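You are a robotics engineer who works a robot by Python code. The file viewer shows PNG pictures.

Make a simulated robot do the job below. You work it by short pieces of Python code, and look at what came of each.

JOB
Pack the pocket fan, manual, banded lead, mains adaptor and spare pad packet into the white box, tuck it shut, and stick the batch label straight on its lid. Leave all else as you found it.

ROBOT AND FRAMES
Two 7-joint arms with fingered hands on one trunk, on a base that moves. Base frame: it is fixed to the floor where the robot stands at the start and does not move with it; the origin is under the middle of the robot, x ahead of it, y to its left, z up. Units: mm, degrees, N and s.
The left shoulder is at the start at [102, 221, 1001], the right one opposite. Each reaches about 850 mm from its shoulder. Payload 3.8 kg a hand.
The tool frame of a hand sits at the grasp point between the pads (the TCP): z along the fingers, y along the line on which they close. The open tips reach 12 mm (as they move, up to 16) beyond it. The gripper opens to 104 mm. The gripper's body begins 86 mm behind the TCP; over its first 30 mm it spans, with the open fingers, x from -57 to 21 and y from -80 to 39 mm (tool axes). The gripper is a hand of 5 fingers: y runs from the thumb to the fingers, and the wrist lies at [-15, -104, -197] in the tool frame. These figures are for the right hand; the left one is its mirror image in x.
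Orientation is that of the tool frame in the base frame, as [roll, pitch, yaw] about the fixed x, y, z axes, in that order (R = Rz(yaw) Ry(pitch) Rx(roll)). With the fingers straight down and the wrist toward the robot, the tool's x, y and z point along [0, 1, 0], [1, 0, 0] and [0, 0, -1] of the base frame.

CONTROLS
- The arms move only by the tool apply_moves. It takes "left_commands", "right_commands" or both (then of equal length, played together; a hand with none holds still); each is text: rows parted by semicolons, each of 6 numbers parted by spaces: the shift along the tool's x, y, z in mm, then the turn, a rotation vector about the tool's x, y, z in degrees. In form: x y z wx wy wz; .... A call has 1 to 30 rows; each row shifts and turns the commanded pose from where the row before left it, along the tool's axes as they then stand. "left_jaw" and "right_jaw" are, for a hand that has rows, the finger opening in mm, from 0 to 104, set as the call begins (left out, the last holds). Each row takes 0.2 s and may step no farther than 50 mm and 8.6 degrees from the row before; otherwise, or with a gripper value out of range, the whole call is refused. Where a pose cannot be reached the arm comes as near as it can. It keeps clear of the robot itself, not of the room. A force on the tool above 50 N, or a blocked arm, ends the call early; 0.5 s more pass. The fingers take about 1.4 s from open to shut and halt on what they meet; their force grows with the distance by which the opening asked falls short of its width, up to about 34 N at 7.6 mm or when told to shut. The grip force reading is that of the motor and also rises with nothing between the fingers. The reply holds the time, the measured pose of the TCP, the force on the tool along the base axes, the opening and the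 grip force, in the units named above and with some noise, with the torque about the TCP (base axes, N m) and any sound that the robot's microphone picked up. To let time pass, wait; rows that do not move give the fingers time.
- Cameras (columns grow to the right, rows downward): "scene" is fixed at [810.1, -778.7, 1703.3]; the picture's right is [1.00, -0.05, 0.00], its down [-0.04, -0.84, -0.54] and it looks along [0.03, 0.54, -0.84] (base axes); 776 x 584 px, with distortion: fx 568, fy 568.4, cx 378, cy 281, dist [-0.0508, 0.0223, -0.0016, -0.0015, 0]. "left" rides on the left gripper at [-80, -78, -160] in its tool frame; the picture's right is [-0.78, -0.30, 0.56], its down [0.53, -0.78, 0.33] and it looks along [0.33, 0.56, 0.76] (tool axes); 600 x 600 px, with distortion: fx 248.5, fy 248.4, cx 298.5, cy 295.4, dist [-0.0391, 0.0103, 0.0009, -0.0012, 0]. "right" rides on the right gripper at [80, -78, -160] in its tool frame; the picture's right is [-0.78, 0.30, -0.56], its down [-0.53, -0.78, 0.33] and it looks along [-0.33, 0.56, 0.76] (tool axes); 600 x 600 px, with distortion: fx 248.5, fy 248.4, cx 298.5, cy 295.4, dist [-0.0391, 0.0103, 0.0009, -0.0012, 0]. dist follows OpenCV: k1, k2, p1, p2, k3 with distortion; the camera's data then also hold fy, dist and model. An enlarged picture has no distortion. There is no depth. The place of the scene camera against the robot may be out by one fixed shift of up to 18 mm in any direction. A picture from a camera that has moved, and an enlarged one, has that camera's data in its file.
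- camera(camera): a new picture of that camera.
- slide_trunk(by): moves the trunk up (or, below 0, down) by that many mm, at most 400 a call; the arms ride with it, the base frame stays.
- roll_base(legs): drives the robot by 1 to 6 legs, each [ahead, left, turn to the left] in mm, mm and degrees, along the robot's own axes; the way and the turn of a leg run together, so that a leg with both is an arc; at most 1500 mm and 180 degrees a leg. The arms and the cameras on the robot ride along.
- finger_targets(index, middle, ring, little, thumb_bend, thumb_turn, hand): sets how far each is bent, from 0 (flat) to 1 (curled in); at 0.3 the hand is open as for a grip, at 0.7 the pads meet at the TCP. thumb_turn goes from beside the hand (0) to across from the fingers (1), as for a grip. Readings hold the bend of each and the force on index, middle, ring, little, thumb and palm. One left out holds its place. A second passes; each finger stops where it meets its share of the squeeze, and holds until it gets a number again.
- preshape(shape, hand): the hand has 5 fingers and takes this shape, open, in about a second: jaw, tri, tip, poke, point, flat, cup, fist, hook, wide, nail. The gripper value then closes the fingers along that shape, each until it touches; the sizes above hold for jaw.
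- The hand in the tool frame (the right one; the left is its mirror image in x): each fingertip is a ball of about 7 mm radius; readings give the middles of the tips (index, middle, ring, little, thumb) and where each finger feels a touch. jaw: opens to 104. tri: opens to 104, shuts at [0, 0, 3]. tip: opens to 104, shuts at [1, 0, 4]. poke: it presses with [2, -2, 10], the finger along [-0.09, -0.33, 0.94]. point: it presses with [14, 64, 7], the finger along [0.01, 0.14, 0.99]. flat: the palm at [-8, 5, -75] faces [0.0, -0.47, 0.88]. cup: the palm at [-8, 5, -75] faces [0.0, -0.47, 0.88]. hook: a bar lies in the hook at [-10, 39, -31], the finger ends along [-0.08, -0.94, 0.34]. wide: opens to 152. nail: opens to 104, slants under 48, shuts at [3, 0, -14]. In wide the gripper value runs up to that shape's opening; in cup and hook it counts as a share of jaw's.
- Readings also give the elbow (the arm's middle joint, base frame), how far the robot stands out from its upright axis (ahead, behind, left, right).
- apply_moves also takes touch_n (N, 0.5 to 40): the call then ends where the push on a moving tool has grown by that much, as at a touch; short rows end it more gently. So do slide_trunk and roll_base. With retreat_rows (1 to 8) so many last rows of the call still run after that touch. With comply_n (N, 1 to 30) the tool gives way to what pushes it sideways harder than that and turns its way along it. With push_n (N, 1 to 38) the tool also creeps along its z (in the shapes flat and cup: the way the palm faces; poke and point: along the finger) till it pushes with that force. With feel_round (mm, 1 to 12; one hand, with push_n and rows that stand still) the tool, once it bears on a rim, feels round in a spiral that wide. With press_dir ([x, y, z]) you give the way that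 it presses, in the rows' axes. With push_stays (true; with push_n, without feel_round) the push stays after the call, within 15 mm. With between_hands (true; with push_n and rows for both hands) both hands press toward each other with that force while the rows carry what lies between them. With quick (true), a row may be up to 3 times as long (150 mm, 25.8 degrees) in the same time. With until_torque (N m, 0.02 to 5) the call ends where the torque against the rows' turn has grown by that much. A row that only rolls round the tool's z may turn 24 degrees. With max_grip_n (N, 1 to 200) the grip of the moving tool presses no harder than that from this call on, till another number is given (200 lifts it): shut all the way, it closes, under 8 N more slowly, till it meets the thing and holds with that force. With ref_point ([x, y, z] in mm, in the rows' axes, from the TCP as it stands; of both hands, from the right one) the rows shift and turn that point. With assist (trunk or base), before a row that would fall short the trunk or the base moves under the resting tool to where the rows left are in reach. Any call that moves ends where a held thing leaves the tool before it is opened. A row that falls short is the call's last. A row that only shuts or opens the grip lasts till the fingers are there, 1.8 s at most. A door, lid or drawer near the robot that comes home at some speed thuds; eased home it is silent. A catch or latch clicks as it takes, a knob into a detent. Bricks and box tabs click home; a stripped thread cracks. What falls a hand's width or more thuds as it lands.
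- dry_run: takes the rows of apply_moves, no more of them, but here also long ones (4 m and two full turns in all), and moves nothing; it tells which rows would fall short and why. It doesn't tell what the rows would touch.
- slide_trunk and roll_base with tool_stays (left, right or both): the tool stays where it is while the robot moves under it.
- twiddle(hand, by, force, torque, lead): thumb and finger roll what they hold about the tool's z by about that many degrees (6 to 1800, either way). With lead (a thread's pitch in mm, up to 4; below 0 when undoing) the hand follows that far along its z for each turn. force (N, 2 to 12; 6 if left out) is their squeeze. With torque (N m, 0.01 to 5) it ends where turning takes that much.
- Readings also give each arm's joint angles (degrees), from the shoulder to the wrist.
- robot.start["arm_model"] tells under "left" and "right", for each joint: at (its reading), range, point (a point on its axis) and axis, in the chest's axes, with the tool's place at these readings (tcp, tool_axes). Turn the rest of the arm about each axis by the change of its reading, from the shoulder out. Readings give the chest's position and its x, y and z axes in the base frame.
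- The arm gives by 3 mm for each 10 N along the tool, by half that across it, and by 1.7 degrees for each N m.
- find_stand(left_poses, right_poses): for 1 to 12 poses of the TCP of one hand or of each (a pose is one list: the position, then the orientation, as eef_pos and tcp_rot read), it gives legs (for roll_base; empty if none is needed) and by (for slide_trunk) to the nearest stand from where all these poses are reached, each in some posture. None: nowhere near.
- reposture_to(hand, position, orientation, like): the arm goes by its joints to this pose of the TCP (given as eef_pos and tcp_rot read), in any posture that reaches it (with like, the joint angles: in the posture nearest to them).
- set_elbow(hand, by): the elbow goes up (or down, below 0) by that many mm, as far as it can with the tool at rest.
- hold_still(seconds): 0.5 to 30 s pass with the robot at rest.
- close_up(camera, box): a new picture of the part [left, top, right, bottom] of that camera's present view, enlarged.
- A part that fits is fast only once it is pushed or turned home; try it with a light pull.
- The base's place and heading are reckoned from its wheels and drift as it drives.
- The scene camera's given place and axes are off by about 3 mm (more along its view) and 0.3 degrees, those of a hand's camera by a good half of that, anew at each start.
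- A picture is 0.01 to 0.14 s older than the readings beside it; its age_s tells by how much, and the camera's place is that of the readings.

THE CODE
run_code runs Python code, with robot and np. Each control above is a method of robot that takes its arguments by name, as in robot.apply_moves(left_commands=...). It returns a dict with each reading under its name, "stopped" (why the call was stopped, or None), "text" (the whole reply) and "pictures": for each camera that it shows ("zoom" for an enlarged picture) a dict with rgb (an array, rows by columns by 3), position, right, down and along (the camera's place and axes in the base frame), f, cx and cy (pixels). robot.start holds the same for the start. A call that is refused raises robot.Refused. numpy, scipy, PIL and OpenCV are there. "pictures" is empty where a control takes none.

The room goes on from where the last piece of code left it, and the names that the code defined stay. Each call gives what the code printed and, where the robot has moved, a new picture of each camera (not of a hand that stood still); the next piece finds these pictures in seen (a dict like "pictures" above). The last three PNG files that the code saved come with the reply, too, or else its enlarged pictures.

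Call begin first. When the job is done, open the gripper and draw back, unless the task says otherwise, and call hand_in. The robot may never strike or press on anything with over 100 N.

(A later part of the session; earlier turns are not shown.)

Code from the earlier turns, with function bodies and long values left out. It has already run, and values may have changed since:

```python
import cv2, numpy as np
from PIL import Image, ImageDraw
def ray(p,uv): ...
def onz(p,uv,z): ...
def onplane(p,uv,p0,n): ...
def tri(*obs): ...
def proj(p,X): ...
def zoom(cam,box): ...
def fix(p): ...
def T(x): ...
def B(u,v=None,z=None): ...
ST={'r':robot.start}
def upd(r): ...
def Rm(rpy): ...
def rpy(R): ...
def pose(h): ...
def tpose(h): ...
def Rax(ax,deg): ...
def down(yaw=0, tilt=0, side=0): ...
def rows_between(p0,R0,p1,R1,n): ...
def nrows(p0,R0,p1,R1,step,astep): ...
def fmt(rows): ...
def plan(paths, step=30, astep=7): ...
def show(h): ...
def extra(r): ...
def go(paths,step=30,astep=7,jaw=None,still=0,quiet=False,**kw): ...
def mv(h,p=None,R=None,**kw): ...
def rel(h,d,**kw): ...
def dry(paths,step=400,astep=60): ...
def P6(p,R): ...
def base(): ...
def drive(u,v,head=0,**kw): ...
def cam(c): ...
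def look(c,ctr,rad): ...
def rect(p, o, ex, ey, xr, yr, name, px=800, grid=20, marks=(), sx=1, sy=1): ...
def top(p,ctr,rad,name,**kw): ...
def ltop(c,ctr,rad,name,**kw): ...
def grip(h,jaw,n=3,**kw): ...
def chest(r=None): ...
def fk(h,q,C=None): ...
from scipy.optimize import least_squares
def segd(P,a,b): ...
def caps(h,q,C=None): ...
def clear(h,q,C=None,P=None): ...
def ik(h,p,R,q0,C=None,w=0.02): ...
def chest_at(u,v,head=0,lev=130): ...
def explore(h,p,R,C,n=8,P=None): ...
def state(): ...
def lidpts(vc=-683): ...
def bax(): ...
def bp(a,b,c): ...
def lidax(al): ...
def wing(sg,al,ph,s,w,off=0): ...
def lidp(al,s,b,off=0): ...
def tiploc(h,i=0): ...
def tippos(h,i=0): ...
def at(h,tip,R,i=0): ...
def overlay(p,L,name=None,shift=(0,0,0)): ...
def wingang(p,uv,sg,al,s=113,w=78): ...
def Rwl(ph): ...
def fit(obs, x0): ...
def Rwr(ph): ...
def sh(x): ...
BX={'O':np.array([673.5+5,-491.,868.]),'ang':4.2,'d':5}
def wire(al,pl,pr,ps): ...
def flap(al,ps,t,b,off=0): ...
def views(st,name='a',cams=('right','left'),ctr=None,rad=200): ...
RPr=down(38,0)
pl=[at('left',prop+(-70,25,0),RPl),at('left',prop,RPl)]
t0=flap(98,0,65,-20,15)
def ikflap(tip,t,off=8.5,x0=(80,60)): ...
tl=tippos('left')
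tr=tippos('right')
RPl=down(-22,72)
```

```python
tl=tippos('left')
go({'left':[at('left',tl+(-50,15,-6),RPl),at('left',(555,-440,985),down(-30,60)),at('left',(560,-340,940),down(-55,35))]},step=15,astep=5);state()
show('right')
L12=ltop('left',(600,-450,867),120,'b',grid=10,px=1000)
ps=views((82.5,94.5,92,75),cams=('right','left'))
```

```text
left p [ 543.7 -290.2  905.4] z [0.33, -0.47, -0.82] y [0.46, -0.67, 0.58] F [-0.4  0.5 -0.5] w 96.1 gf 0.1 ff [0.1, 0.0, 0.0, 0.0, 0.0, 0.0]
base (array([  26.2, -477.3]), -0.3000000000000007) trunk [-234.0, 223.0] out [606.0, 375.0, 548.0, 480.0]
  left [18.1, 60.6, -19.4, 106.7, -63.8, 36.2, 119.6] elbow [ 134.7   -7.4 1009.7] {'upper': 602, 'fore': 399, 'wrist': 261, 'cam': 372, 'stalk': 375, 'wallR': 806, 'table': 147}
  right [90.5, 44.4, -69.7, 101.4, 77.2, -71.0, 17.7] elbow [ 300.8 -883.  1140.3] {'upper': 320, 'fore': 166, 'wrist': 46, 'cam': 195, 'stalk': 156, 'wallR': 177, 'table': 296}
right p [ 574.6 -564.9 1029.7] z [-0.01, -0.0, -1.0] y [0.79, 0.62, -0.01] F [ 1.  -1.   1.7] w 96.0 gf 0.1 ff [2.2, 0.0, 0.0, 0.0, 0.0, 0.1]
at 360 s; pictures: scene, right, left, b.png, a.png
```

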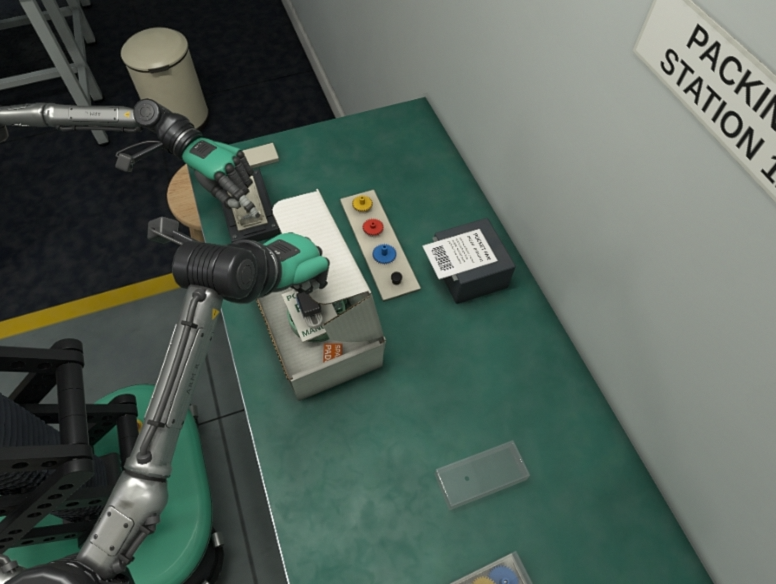

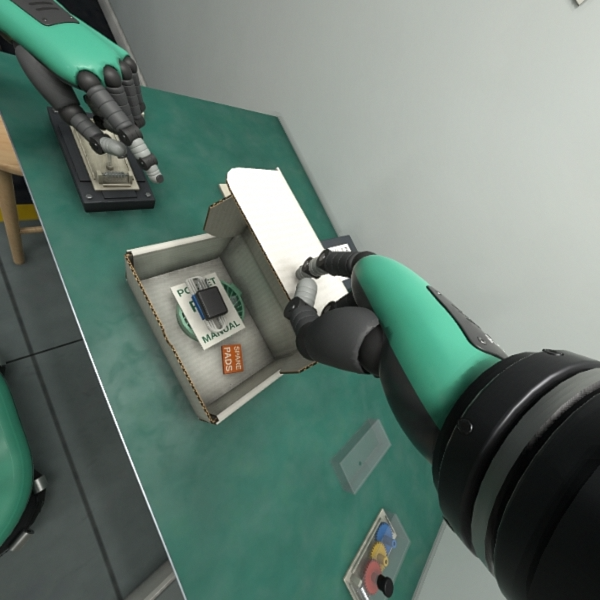

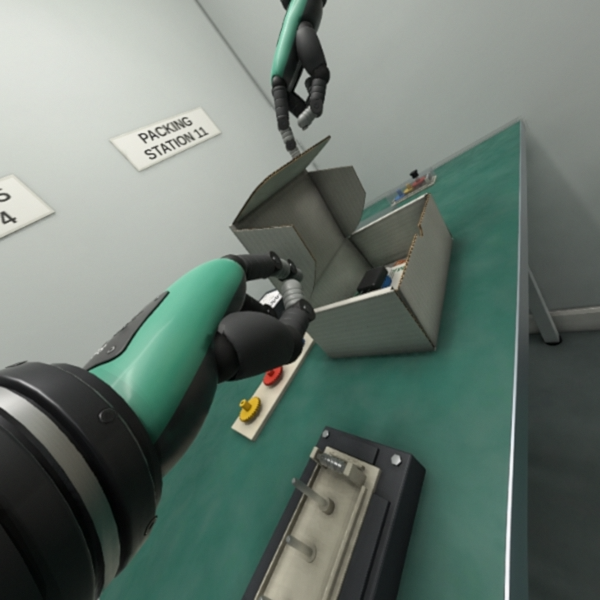

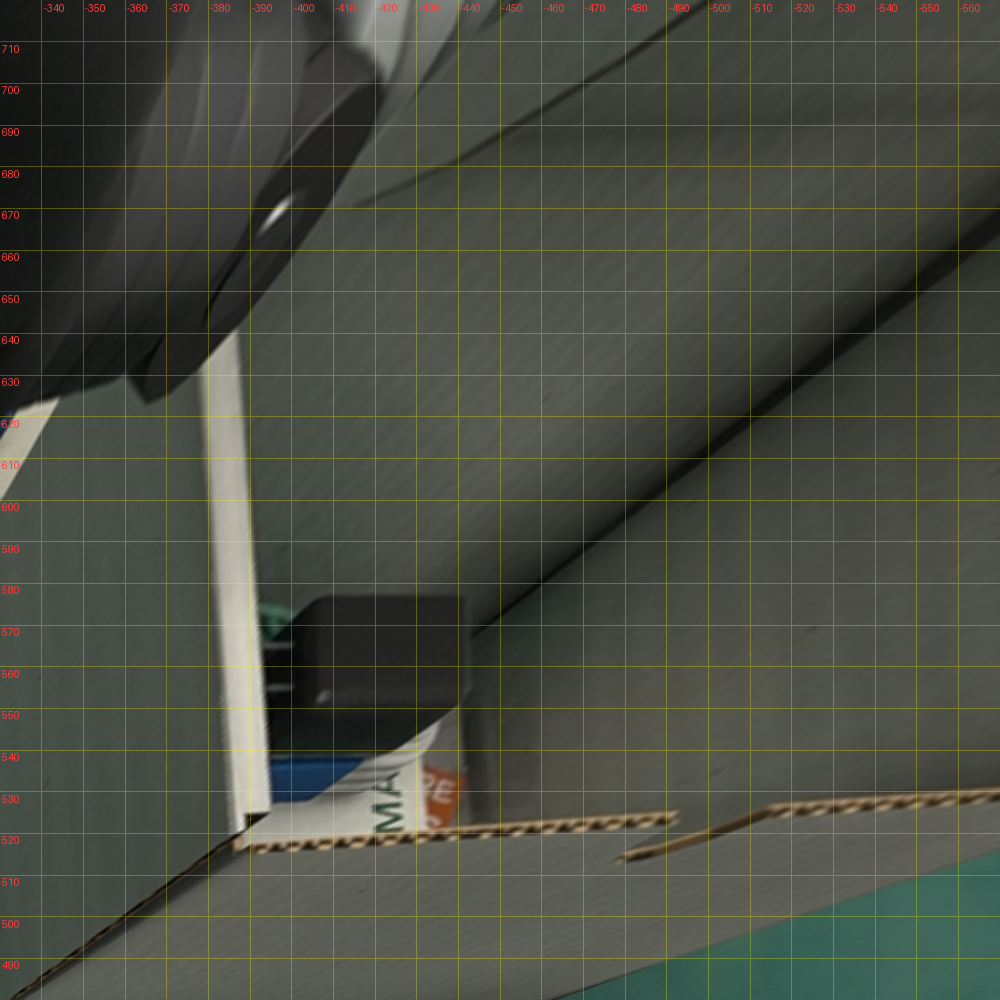

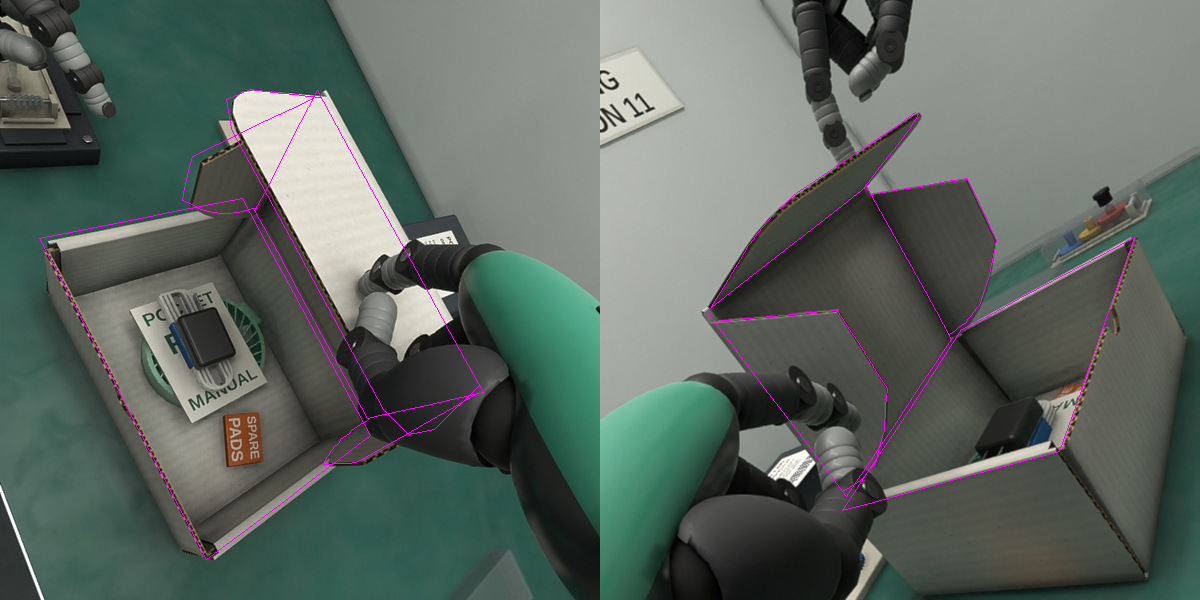

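```python
BX={'O':np.array([688.5,-493.,868.]),'ang':4.0,'d':5}
RHl=down(-58,30)
go({'left':[at('left',bp(-88,117,25),RHl)]},step=15,still=1)
print(tippos('left'),bp(-88,117,25))
r=go({'left':[at('left',bp(-88,117,-2),RHl)]},step=3,touch_n=3)
print(tippos('left'),r.get('left_touch'))
p,R=tpose('left')
if r.get('left_touch') and r['left_touch'][0] is not None: print('contact',p+R@np.array(r['left_touch'][0]))
rel('left',(0,0,-4),step=2,still=2)
a=look('right',bp(-88,117,0),70);b=look('left',bp(-88,117,0),70)
Image.fromarray(np.hstack([a['rgb'],b['rgb']])).save('a.png')
```

```text
left p [ 575.4 -327.9  860.9] z [0.26, -0.42, -0.87] y [0.46, -0.73, 0.5] F [ 0.5  0.4 -0.3] w 96.1 gf 0.0 ff [0.0, 0.0, 0.0, 0.0, 0.0, 0.0]
[ 592.2 -381.6  891.8] [ 592.6 -382.4  893. ]
STOPPED stopped in row 9 (left hand): the force on the tool changed by as much as was asked; the commanded pose now lies on the row's line, as far along as the tool got
left p [ 575.4 -329.3  844.1] z [0.27, -0.43, -0.86] y [0.46, -0.73, 0.51] F [0.  0.7 3.4] w 0.0 gf 0.1 ff [2.7, 0.0, 0.0, 0.0, 0.0, 0.0]
[ 592.9 -383.6  877. ] [[-14.2, 61.9, 5.2], None, None, None, None]
contact [ 593.1 -384.3  871. ]
left p [ 575.5 -329.5  841.7] z [0.27, -0.44, -0.86] y [0.46, -0.73, 0.51] F [-0.6  1.   5.2] w 0.0 gf 0.0 ff [5.5, 0.1, 0.0, 0.0, 0.1, 0.0]
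at 365 s; pictures: scene, right, left, a.png
```

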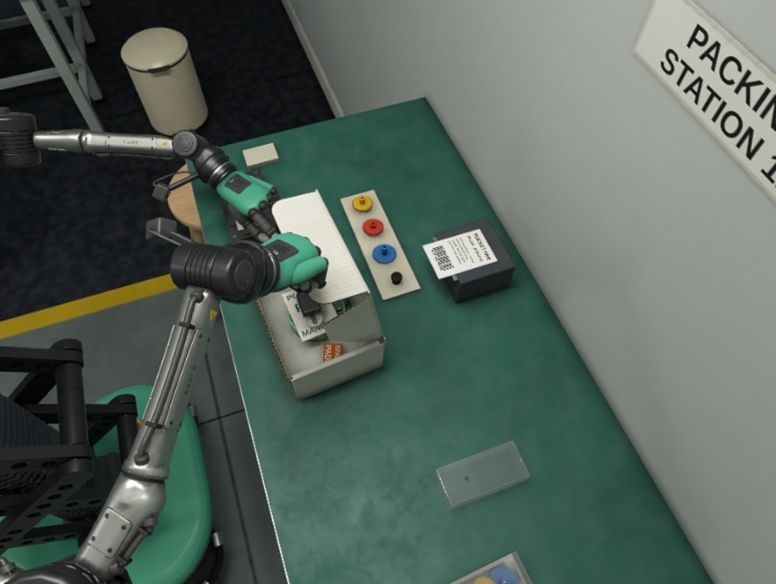

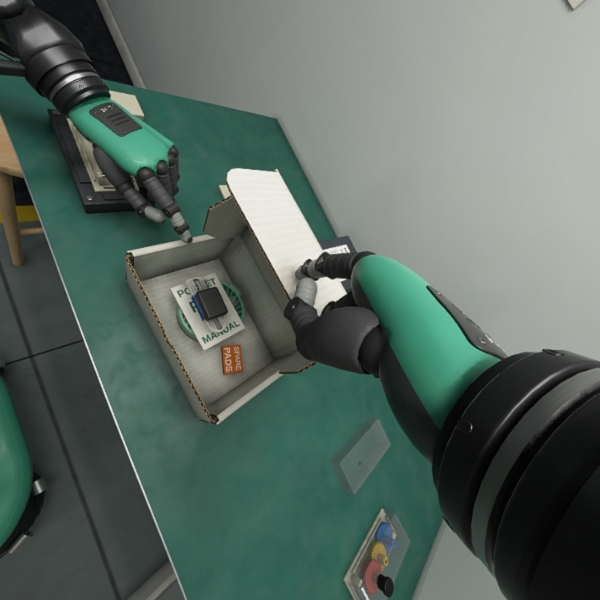

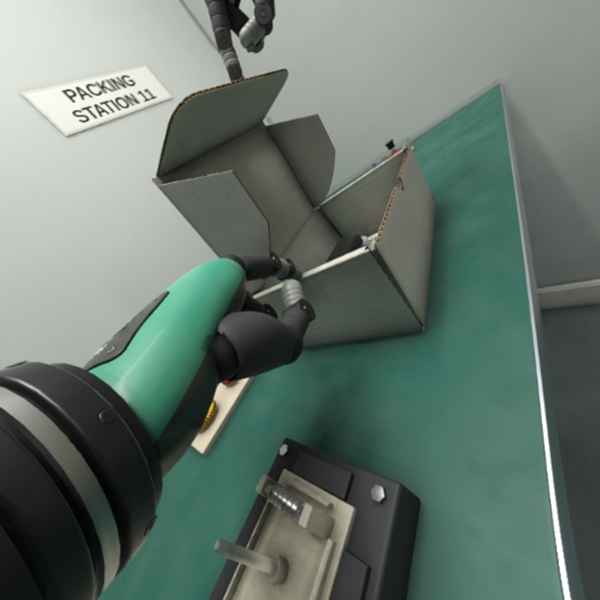

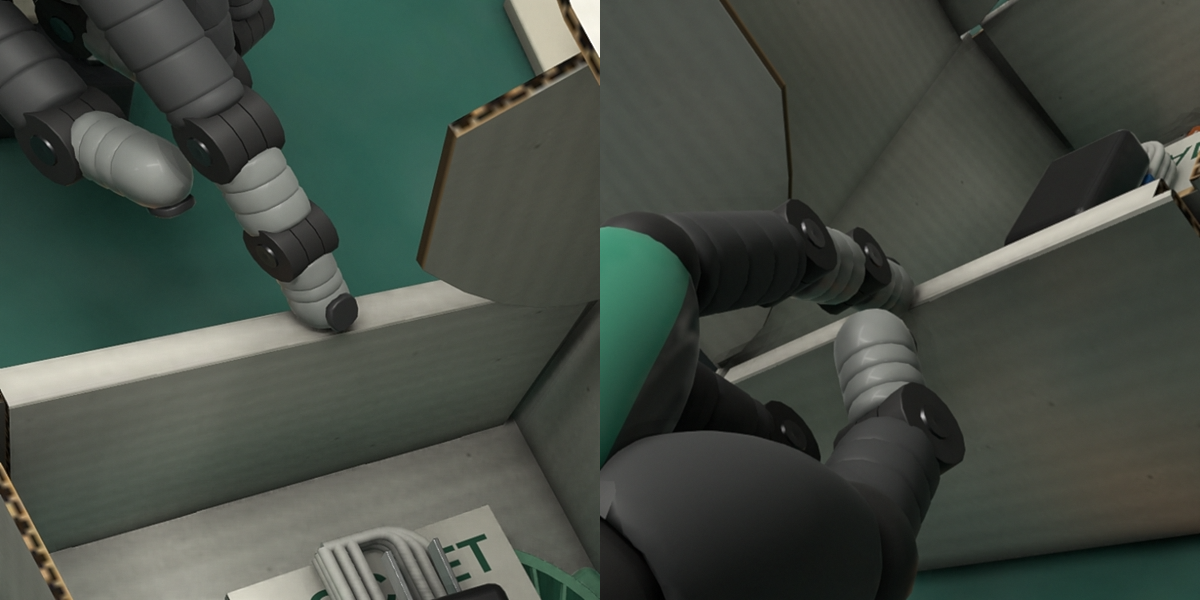

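```python
rel('left',(0,0,-5),step=2,still=2)
tr=tippos('right');print(tr,[ikflap(tr,t,x0=(82,75)) for t in (52,54,56,58)])
def Rfl(al,ps_):
    n=ps_-al
    return down(np.interp(n,[-8,68],[38,15]),np.clip(n-8,0,60))
bR=(tr-BX['O'])@bax()[1];print(bR)
def fp(al,ps_,t): return at('right',flap(al,ps_,t,bR,8.5),Rfl(al,ps_))
full=[fp(78,78,55),fp(70,83,55),fp(60,88,55),fp(50,93,54),fp(40,98,54),fp(30,100,53),fp(20,100,53)]
r=dry({'right':full})
if 'every row' in r['text']:
    go({'right':full[:3]},step=5,astep=3,still=2);show('left');print(ST['r'].get('right_touch'))
    ps=views((60,94.5,92,88),cams=('right','left'))
```

```text
left p [ 575.8 -329.5  841.1] z [0.27, -0.44, -0.85] y [0.46, -0.72, 0.52] F [-0.4  1.7  9.5] w 0.0 gf 0.1 ff [10.0, 0.1, 0.0, 0.0, 0.1, 0.0]
[ 615.1 -514.7 1032.2] [array([80.1, 69. ]), array([81. , 70.7]), array([81.9, 72.3]), array([82.7, 73.8])]
-16.53608275396792
every row is in reach
right fingertips at the last pose, as now bent (base frame): [[661.0, -345.0, 866.0], [601.0, -410.0, 836.0], [605.0, -426.0, 835.0], [607.0, -438.0, 838.0], [626.0, -363.0, 853.0]]
right p [ 515.3 -558.3  958. ] z [0.31, 0.15, -0.94] y [0.83, 0.43, 0.34] F [-0.8  0.5  3.1] w 0.1 gf 0.0 ff [2.8, 0.0, 0.0, 0.1, 0.0, 0.0]
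left p [ 575.2 -328.9  842.4] z [0.28, -0.44, -0.85] y [0.46, -0.72, 0.52] F [ 1.   0.4 11.7] w 0.0 gf 0.1 ff [10.9, 0.0, 0.0, 0.0, 0.0, 0.0]
[[11.6, 68.6, 4.9], None, None, None, None]
at 371 s; pictures: scene, right, a.png
```

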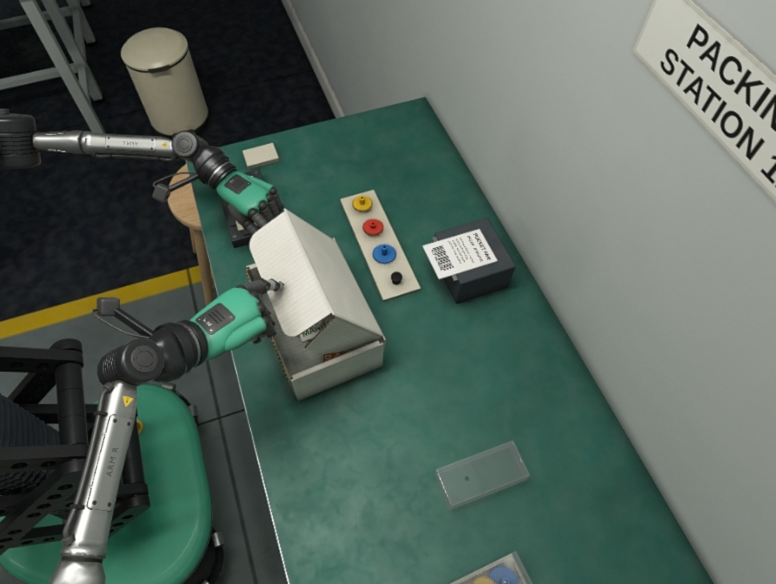

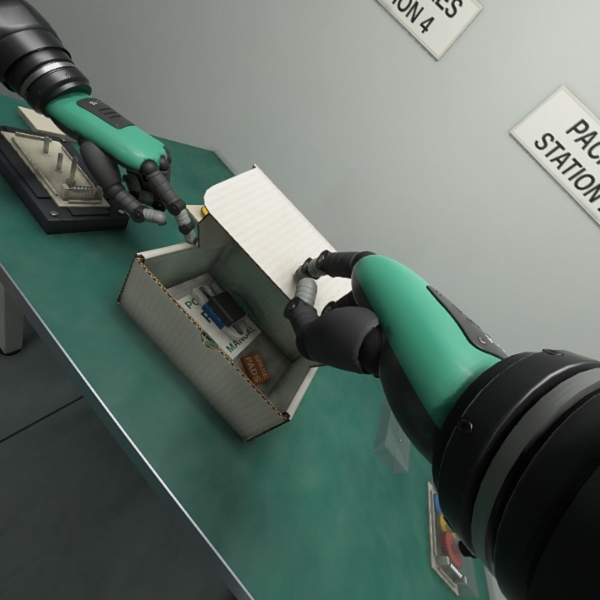

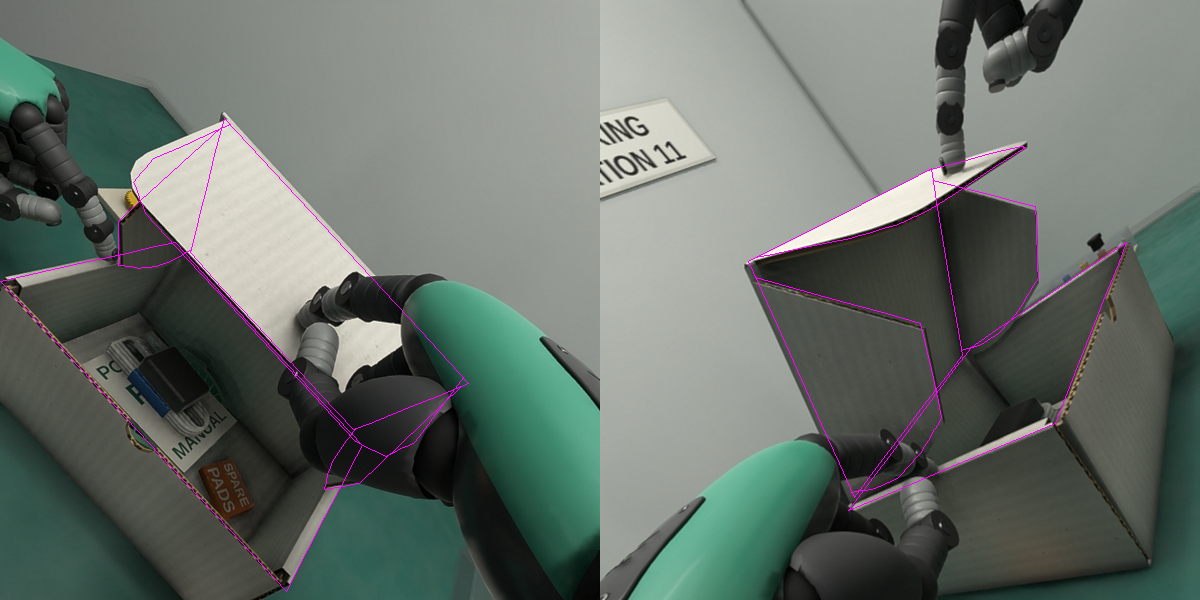

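```python
go({'right':[fp(50,94,55),fp(42,98,55),fp(35,101,54)]},step=4,astep=3,still=2);show('left');print(ST['r'].get('right_touch'))
ps=views((35,94.5,92,101),cams=('right','left'),ctr=bp(-130,0,20),rad=140)
z=look('scene',bp(-100,0,20),170);overlay(z,wire(35,94.5,92,101),'b')
```

```text
right p [ 510.4 -541.7  853.1] z [0.81, 0.23, -0.53] y [0.52, 0.14, 0.85] F [-2.3 -0.3  0. ] w 0.1 gf 0.1 ff [2.4, 0.0, 0.1, 0.1, 0.1, 0.0]
left p [ 575.6 -328.   840.9] z [0.28, -0.44, -0.85] y [0.46, -0.72, 0.52] F [-0.7  4.8  8.9] w 0.0 gf 0.0 ff [12.2, 0.0, 0.0, 0.0, 0.0, 0.1]
[[10.4, 66.8, 5.8], None, None, None, None]
at 378 s; pictures: scene, right, a.png, b.png
```

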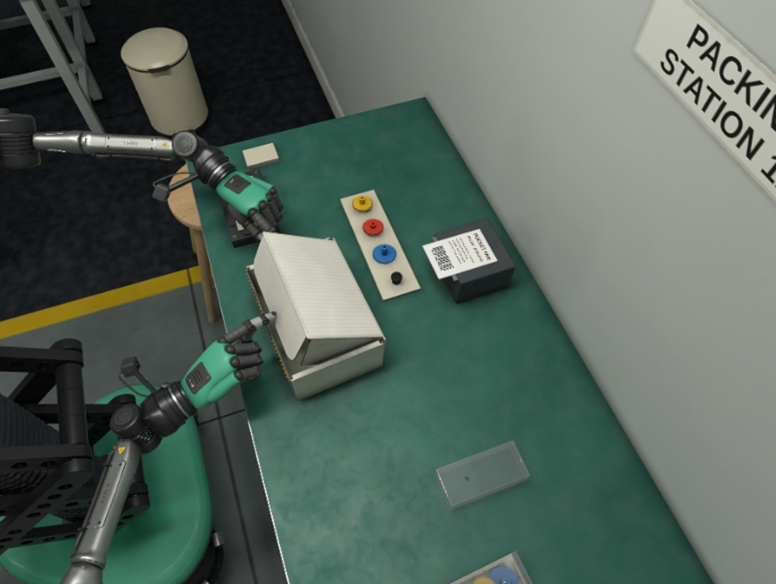

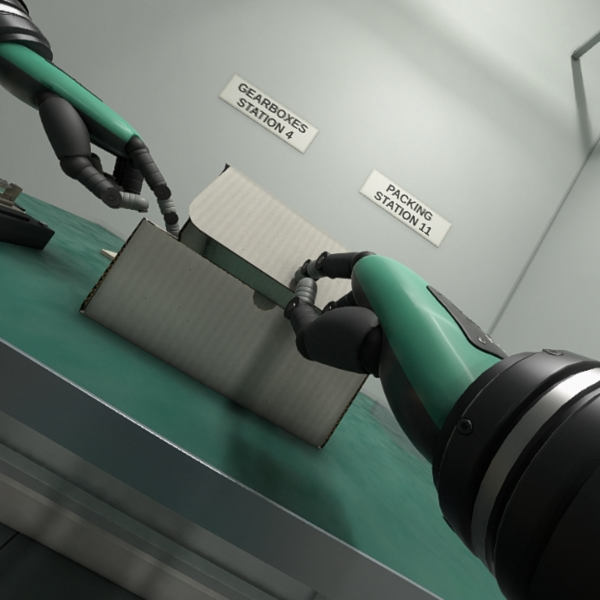

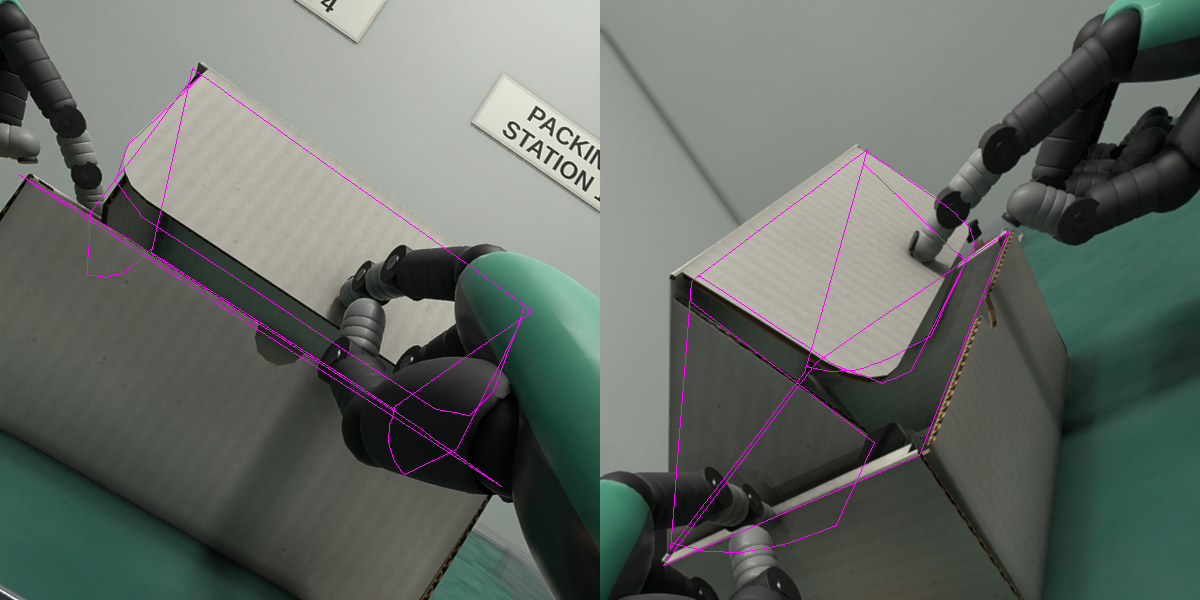

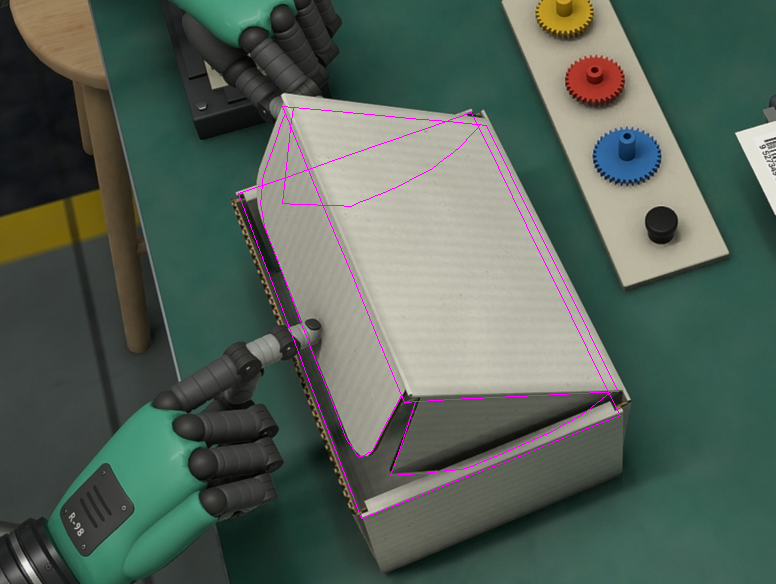

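```python
RF=Rfl(35,101)
go({'right':[at('right',flap(30,100,54,bR,8.5),RF),at('right',flap(24,99,54,bR,8.5),RF)]},step=3,astep=3,still=2);show('left');print(ST['r'].get('right_touch'),tippos('right'))
ps=views((25.5,94.5,92,101),cams=('right','left'),ctr=bp(-130,0,20),rad=140)
z=look('scene',bp(-100,0,20),170);Image.fromarray(z['rgb']).save('b.png')
```

```text
right p [ 503.7 -541.5  824.7] z [0.82, 0.23, -0.53] y [0.51, 0.14, 0.85] F [-0.7  0.1  1.8] w 96.0 gf 0.2 ff [1.7, 0.1, 0.1, 0.0, 0.0, 0.0]
left p [ 575.5 -327.9  840.7] z [0.28, -0.44, -0.85] y [0.46, -0.72, 0.52] F [-1.   4.5  9.1] w 0.0 gf 0.1 ff [12.1, 0.0, 0.1, 0.0, 0.0, 0.1]
[[10.6, 69.2, 5.3], None, None, None, None] [ 531.4 -519.7  878.1]
at 380 s; pictures: scene, right, a.png, b.png
```

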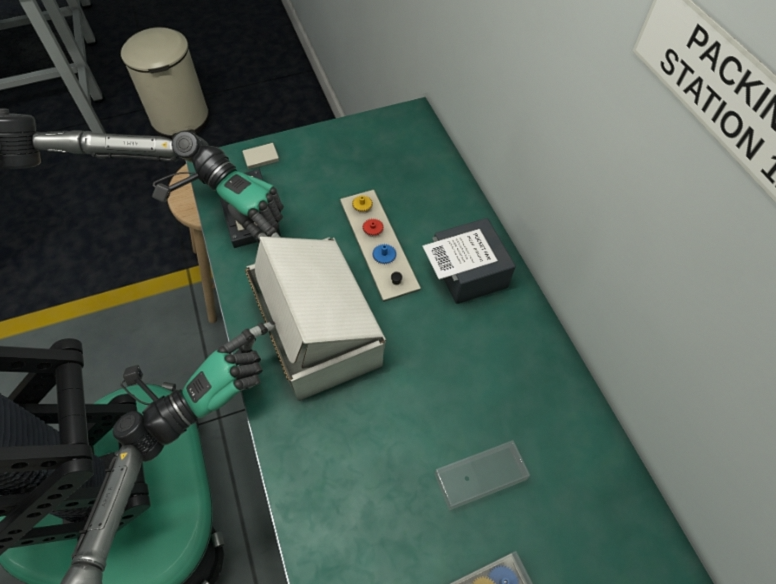

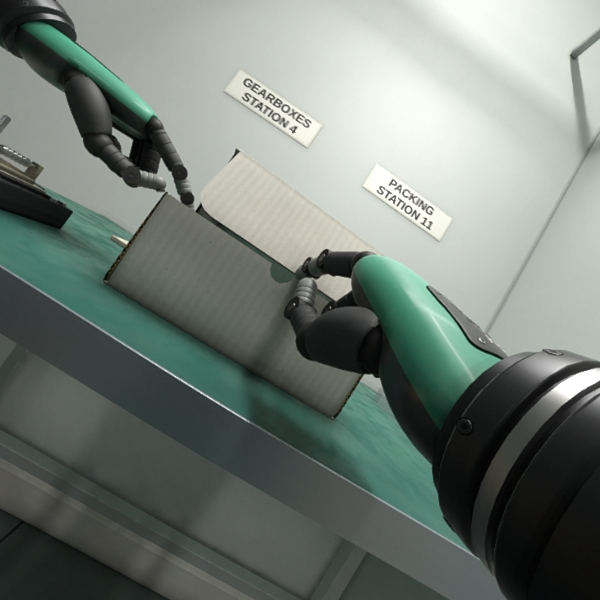

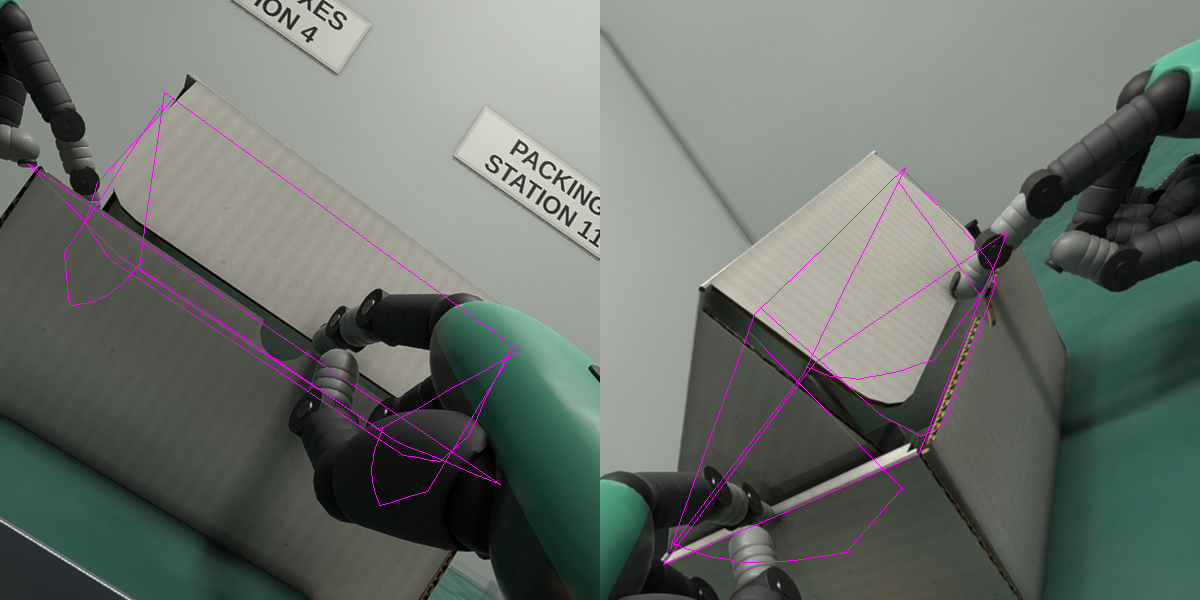

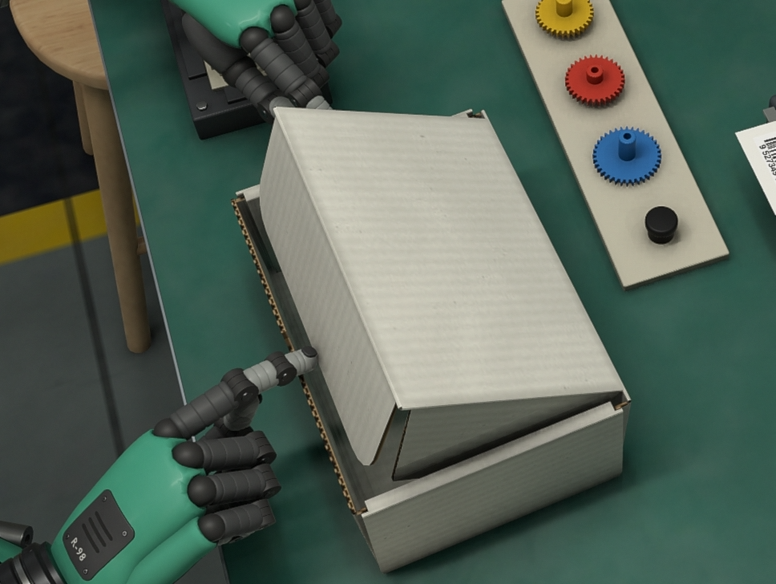

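```python
x=fit([(ps[1],(103,288),lambda x:lidp(x[0],x[1],104,1.5)),(ps[1],(273,153),lambda x:lidp(x[0],x[1],-104,1.5)),(z,(274,108),lambda x:lidp(x[0],x[1],104,1.5)),(z,(403,409),lambda x:lidp(x[0],x[1],-104,1.5))],[33,148])
al=x[0]
go({'left':[at('left',tippos('left')+(0,6,14),RHl)]},step=4,still=1);show('right')
RLd=down(-72,12)
tl=tippos('left')
go({'left':[at('left',tl+(0,15,85),RLd),at('left',lidp(al,112,15,32),RLd)]},step=15,still=1);show('right')
ps=views((al,94.5,92,104),cams=('right','scene'),ctr=bp(-110,0,30),rad=150)
```

```text
fit [ 32.7 147.8] res [-0.2 -1.3  1.2 -0.8  5.7  4.  -2.  -1.7]
left p [ 575.5 -322.3  849.7] z [0.26, -0.41, -0.88] y [0.46, -0.74, 0.48] F [ 0.5 -0.3 -0.9] w 0.0 gf 0.1 ff [0.0, 0.0, 0.0, 0.0, 0.1, 0.0]
right p [ 503.3 -542.7  824.7] z [0.82, 0.23, -0.53] y [0.51, 0.14, 0.85] F [-1.2 -0.3  0.7] w 0.2 gf 0.0 ff [1.7, 0.0, 0.0, 0.0, 0.1, 0.1]
left p [ 606.  -423.6  943. ] z [0.07, -0.19, -0.98] y [0.3, -0.93, 0.2] F [ 0.1 -0.1  0.1] w 0.0 gf 0.1 ff [0.0, 0.0, 0.1, 0.1, 0.1, 0.1]
right p [ 503.5 -542.9  824.4] z [0.82, 0.23, -0.53] y [0.51, 0.14, 0.85] F [-0.3 -0.4  1.2] w 0.2 gf 0.1 ff [1.5, 0.1, 0.0, 0.0, 0.1, 0.0]
at 386 s; pictures: scene, right, left, a.png
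```

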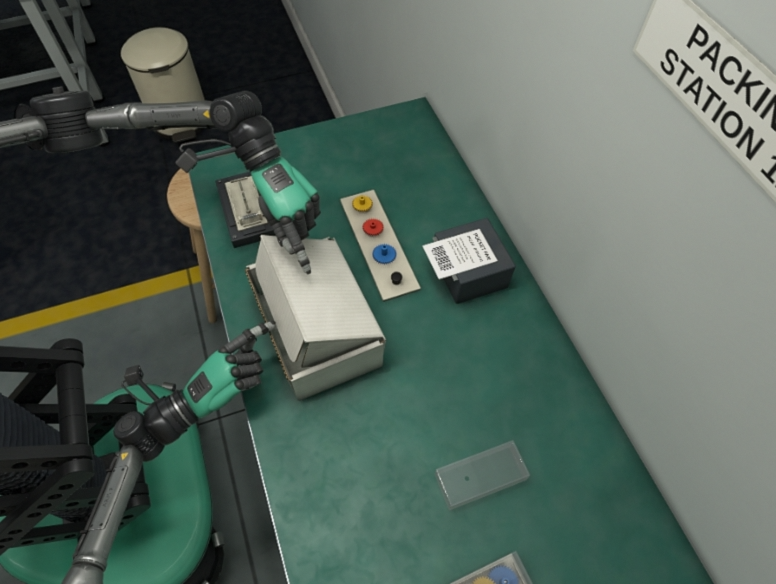

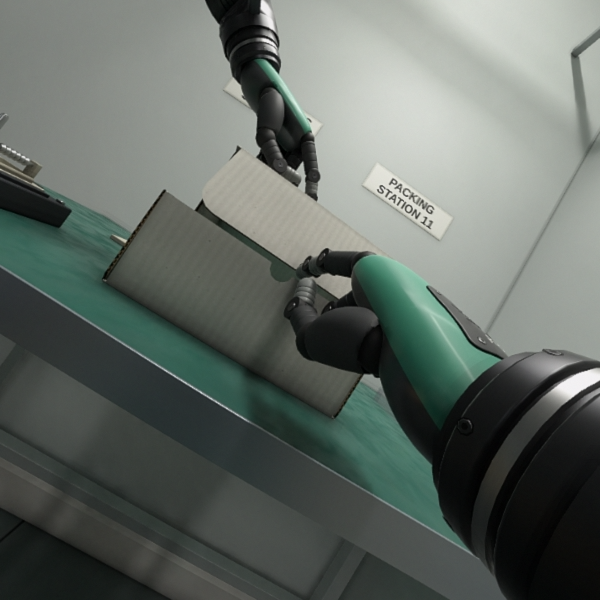

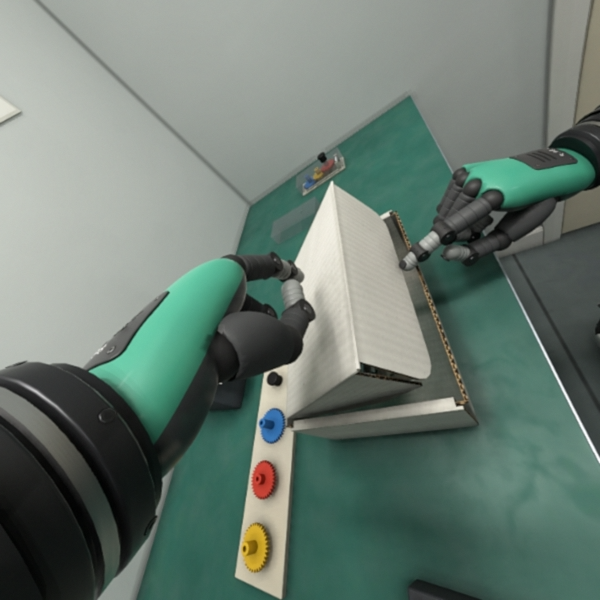

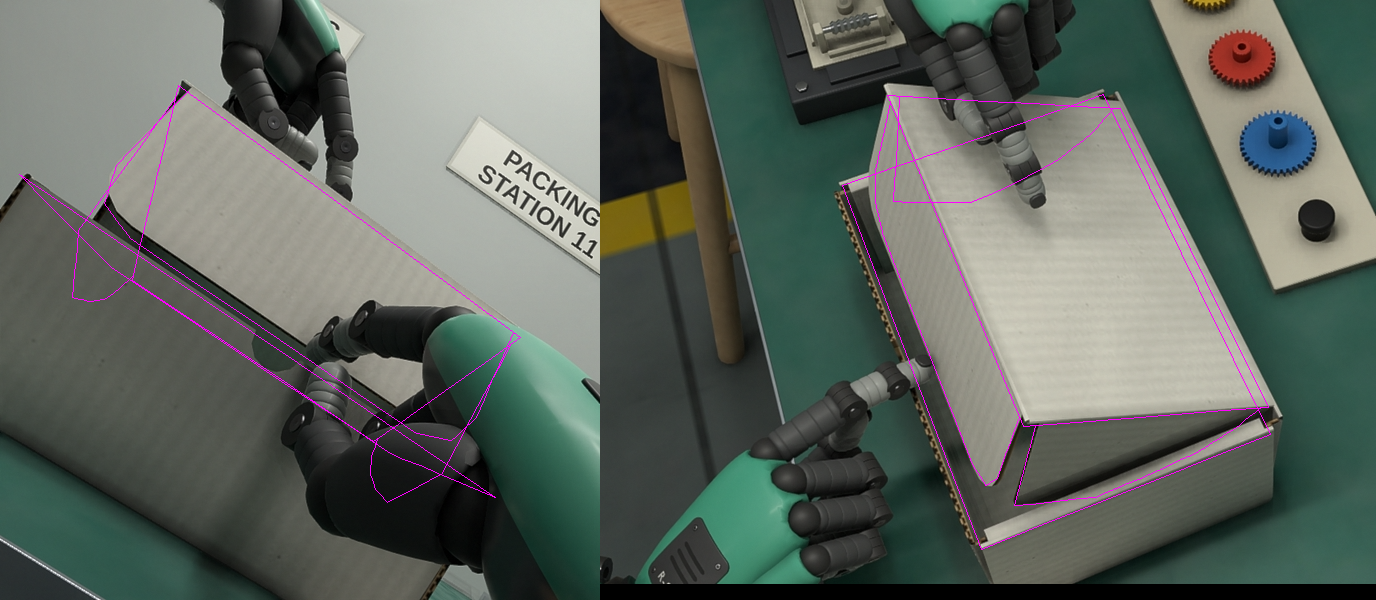

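```python
go({'left':[at('left',lidp(33,115,15,10),RLd)]},step=5)
go({'left':[at('left',lidp(a_,115,15,8.5),RLd) for a_ in (30,26,22)]},step=3,still=2,touch_n=8);show('right')
ps=views((22,94.5,92,100),cams=('right','left'),ctr=bp(-130,0,10),rad=150)
```

```text
left p [ 590.5 -424.2  926.5] z [0.06, -0.2, -0.98] y [0.3, -0.93, 0.21] F [ 0.4  0.2 -0.1] w 0.0 gf 0.1 ff [0.3, 0.0, 0.1, 0.0, 0.0, 0.0]
left p [ 580.2 -420.6  907.3] z [0.07, -0.2, -0.98] y [0.31, -0.93, 0.21] F [ 0.9 -1.2  1.1] w 0.0 gf 0.1 ff [1.9, 0.0, 0.1, 0.0, 0.0, 0.1]
right p [ 503.9 -542.8  822.9] z [0.82, 0.23, -0.53] y [0.51, 0.14, 0.85] F [-1.3 -0.8  0.2] w 0.0 gf 0.1 ff [1.4, 0.0, 0.0, 0.0, 0.0, 0.0]
at 390 s; pictures: scene, left, a.png
```

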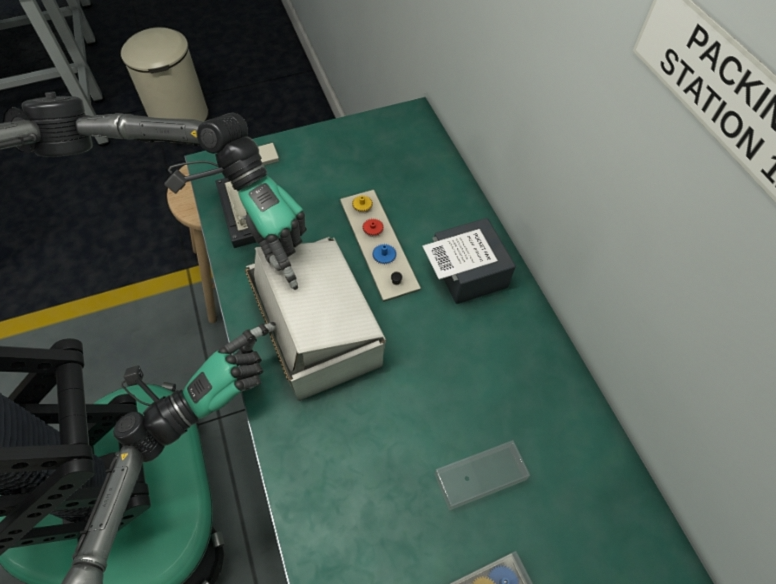

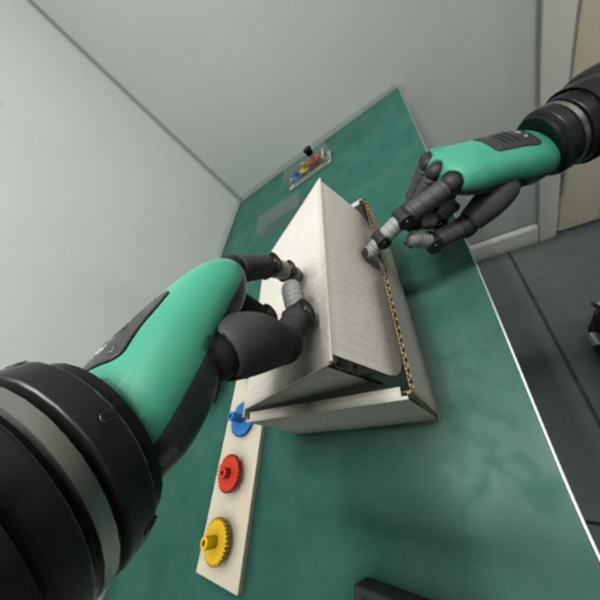

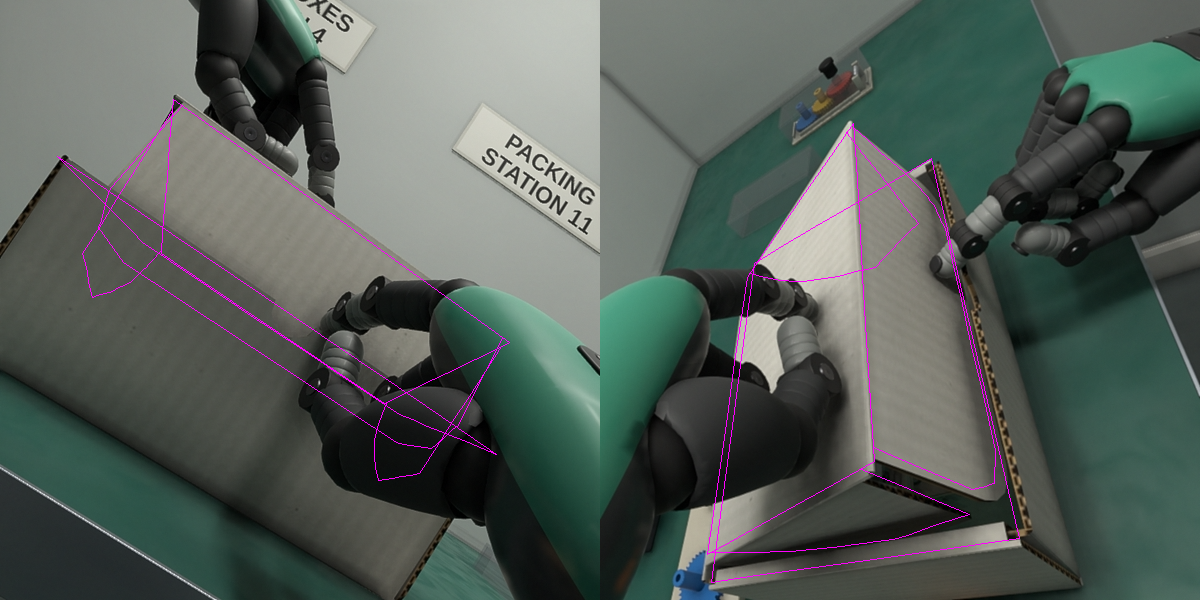

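```python
tr=tippos('right')
go({'right':[at('right',tr+(-15,-1,12),RF),at('right',tr+(-45,-30,50),down(25,45))]},step=5,still=1);show('left')
for a_ in (15,8,3,0):
    r=go({'left':[at('left',lidp(a_,118,15,8.5),RLd)]},step=3,still=2,touch_n=8)
    print('  ',a_,tippos('left'))
    if r['stopped']: break
ps=views(None,cams=('right','left'),ctr=bp(-110,0,0),rad=160)
z=look('scene',bp(-80,0,-10),150);Image.fromarray(z['rgb']).save('b.png')
```

```text
right p [ 453.  -580.6  882.1] z [0.64, 0.29, -0.71] y [0.65, 0.3, 0.7] F [ 0.6  0.7 -0.7] w 95.8 gf 0.0 ff [0.0, 0.0, 0.0, 0.0, 0.0, 0.0]
left p [ 579.6 -421.   907.5] z [0.07, -0.2, -0.98] y [0.31, -0.93, 0.21] F [ 0.6 -0.8  0.3] w 0.0 gf 0.1 ff [0.1, 0.0, 0.1, 0.0, 0.0, 0.1]
left p [ 570.5 -424.   892.3] z [0.06, -0.2, -0.98] y [0.3, -0.93, 0.21] F [0.3 0.5 1.2] w 0.0 gf 0.1 ff [1.6, 0.0, 0.0, 0.0, 0.0, 0.0]
   15 [ 576.6 -485.5  905. ]
left p [ 565.6 -424.5  880.9] z [0.06, -0.2, -0.98] y [0.3, -0.93, 0.2] F [ 1.2 -0.9  0.8] w 96.0 gf 0.1 ff [1.6, 0.0, 0.1, 0.0, 0.0, 0.0]
   8 [ 571.7 -486.1  893.4]
left p [ 562.5 -426.2  869.7] z [0.07, -0.2, -0.98] y [0.3, -0.93, 0.21] F [-0.4  0.7  1. ] w 96.0 gf 0.0 ff [0.4, 0.0, 0.0, 0.1, 0.0, 0.0]
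   3 [ 568.3 -489.7  883.5]
left p [ 565.3 -421.9  862.8] z [0.07, -0.2, -0.98] y [0.3, -0.93, 0.21] F [-0.5 -0.3  1. ] w 0.2 gf 0.0 ff [1.1, 0.0, 0.1, 0.1, 0.1, 0.0]
   0 [ 571.  -485.4  876.6]
at 400 s; pictures: scene, right, left, a.png, b.png
```

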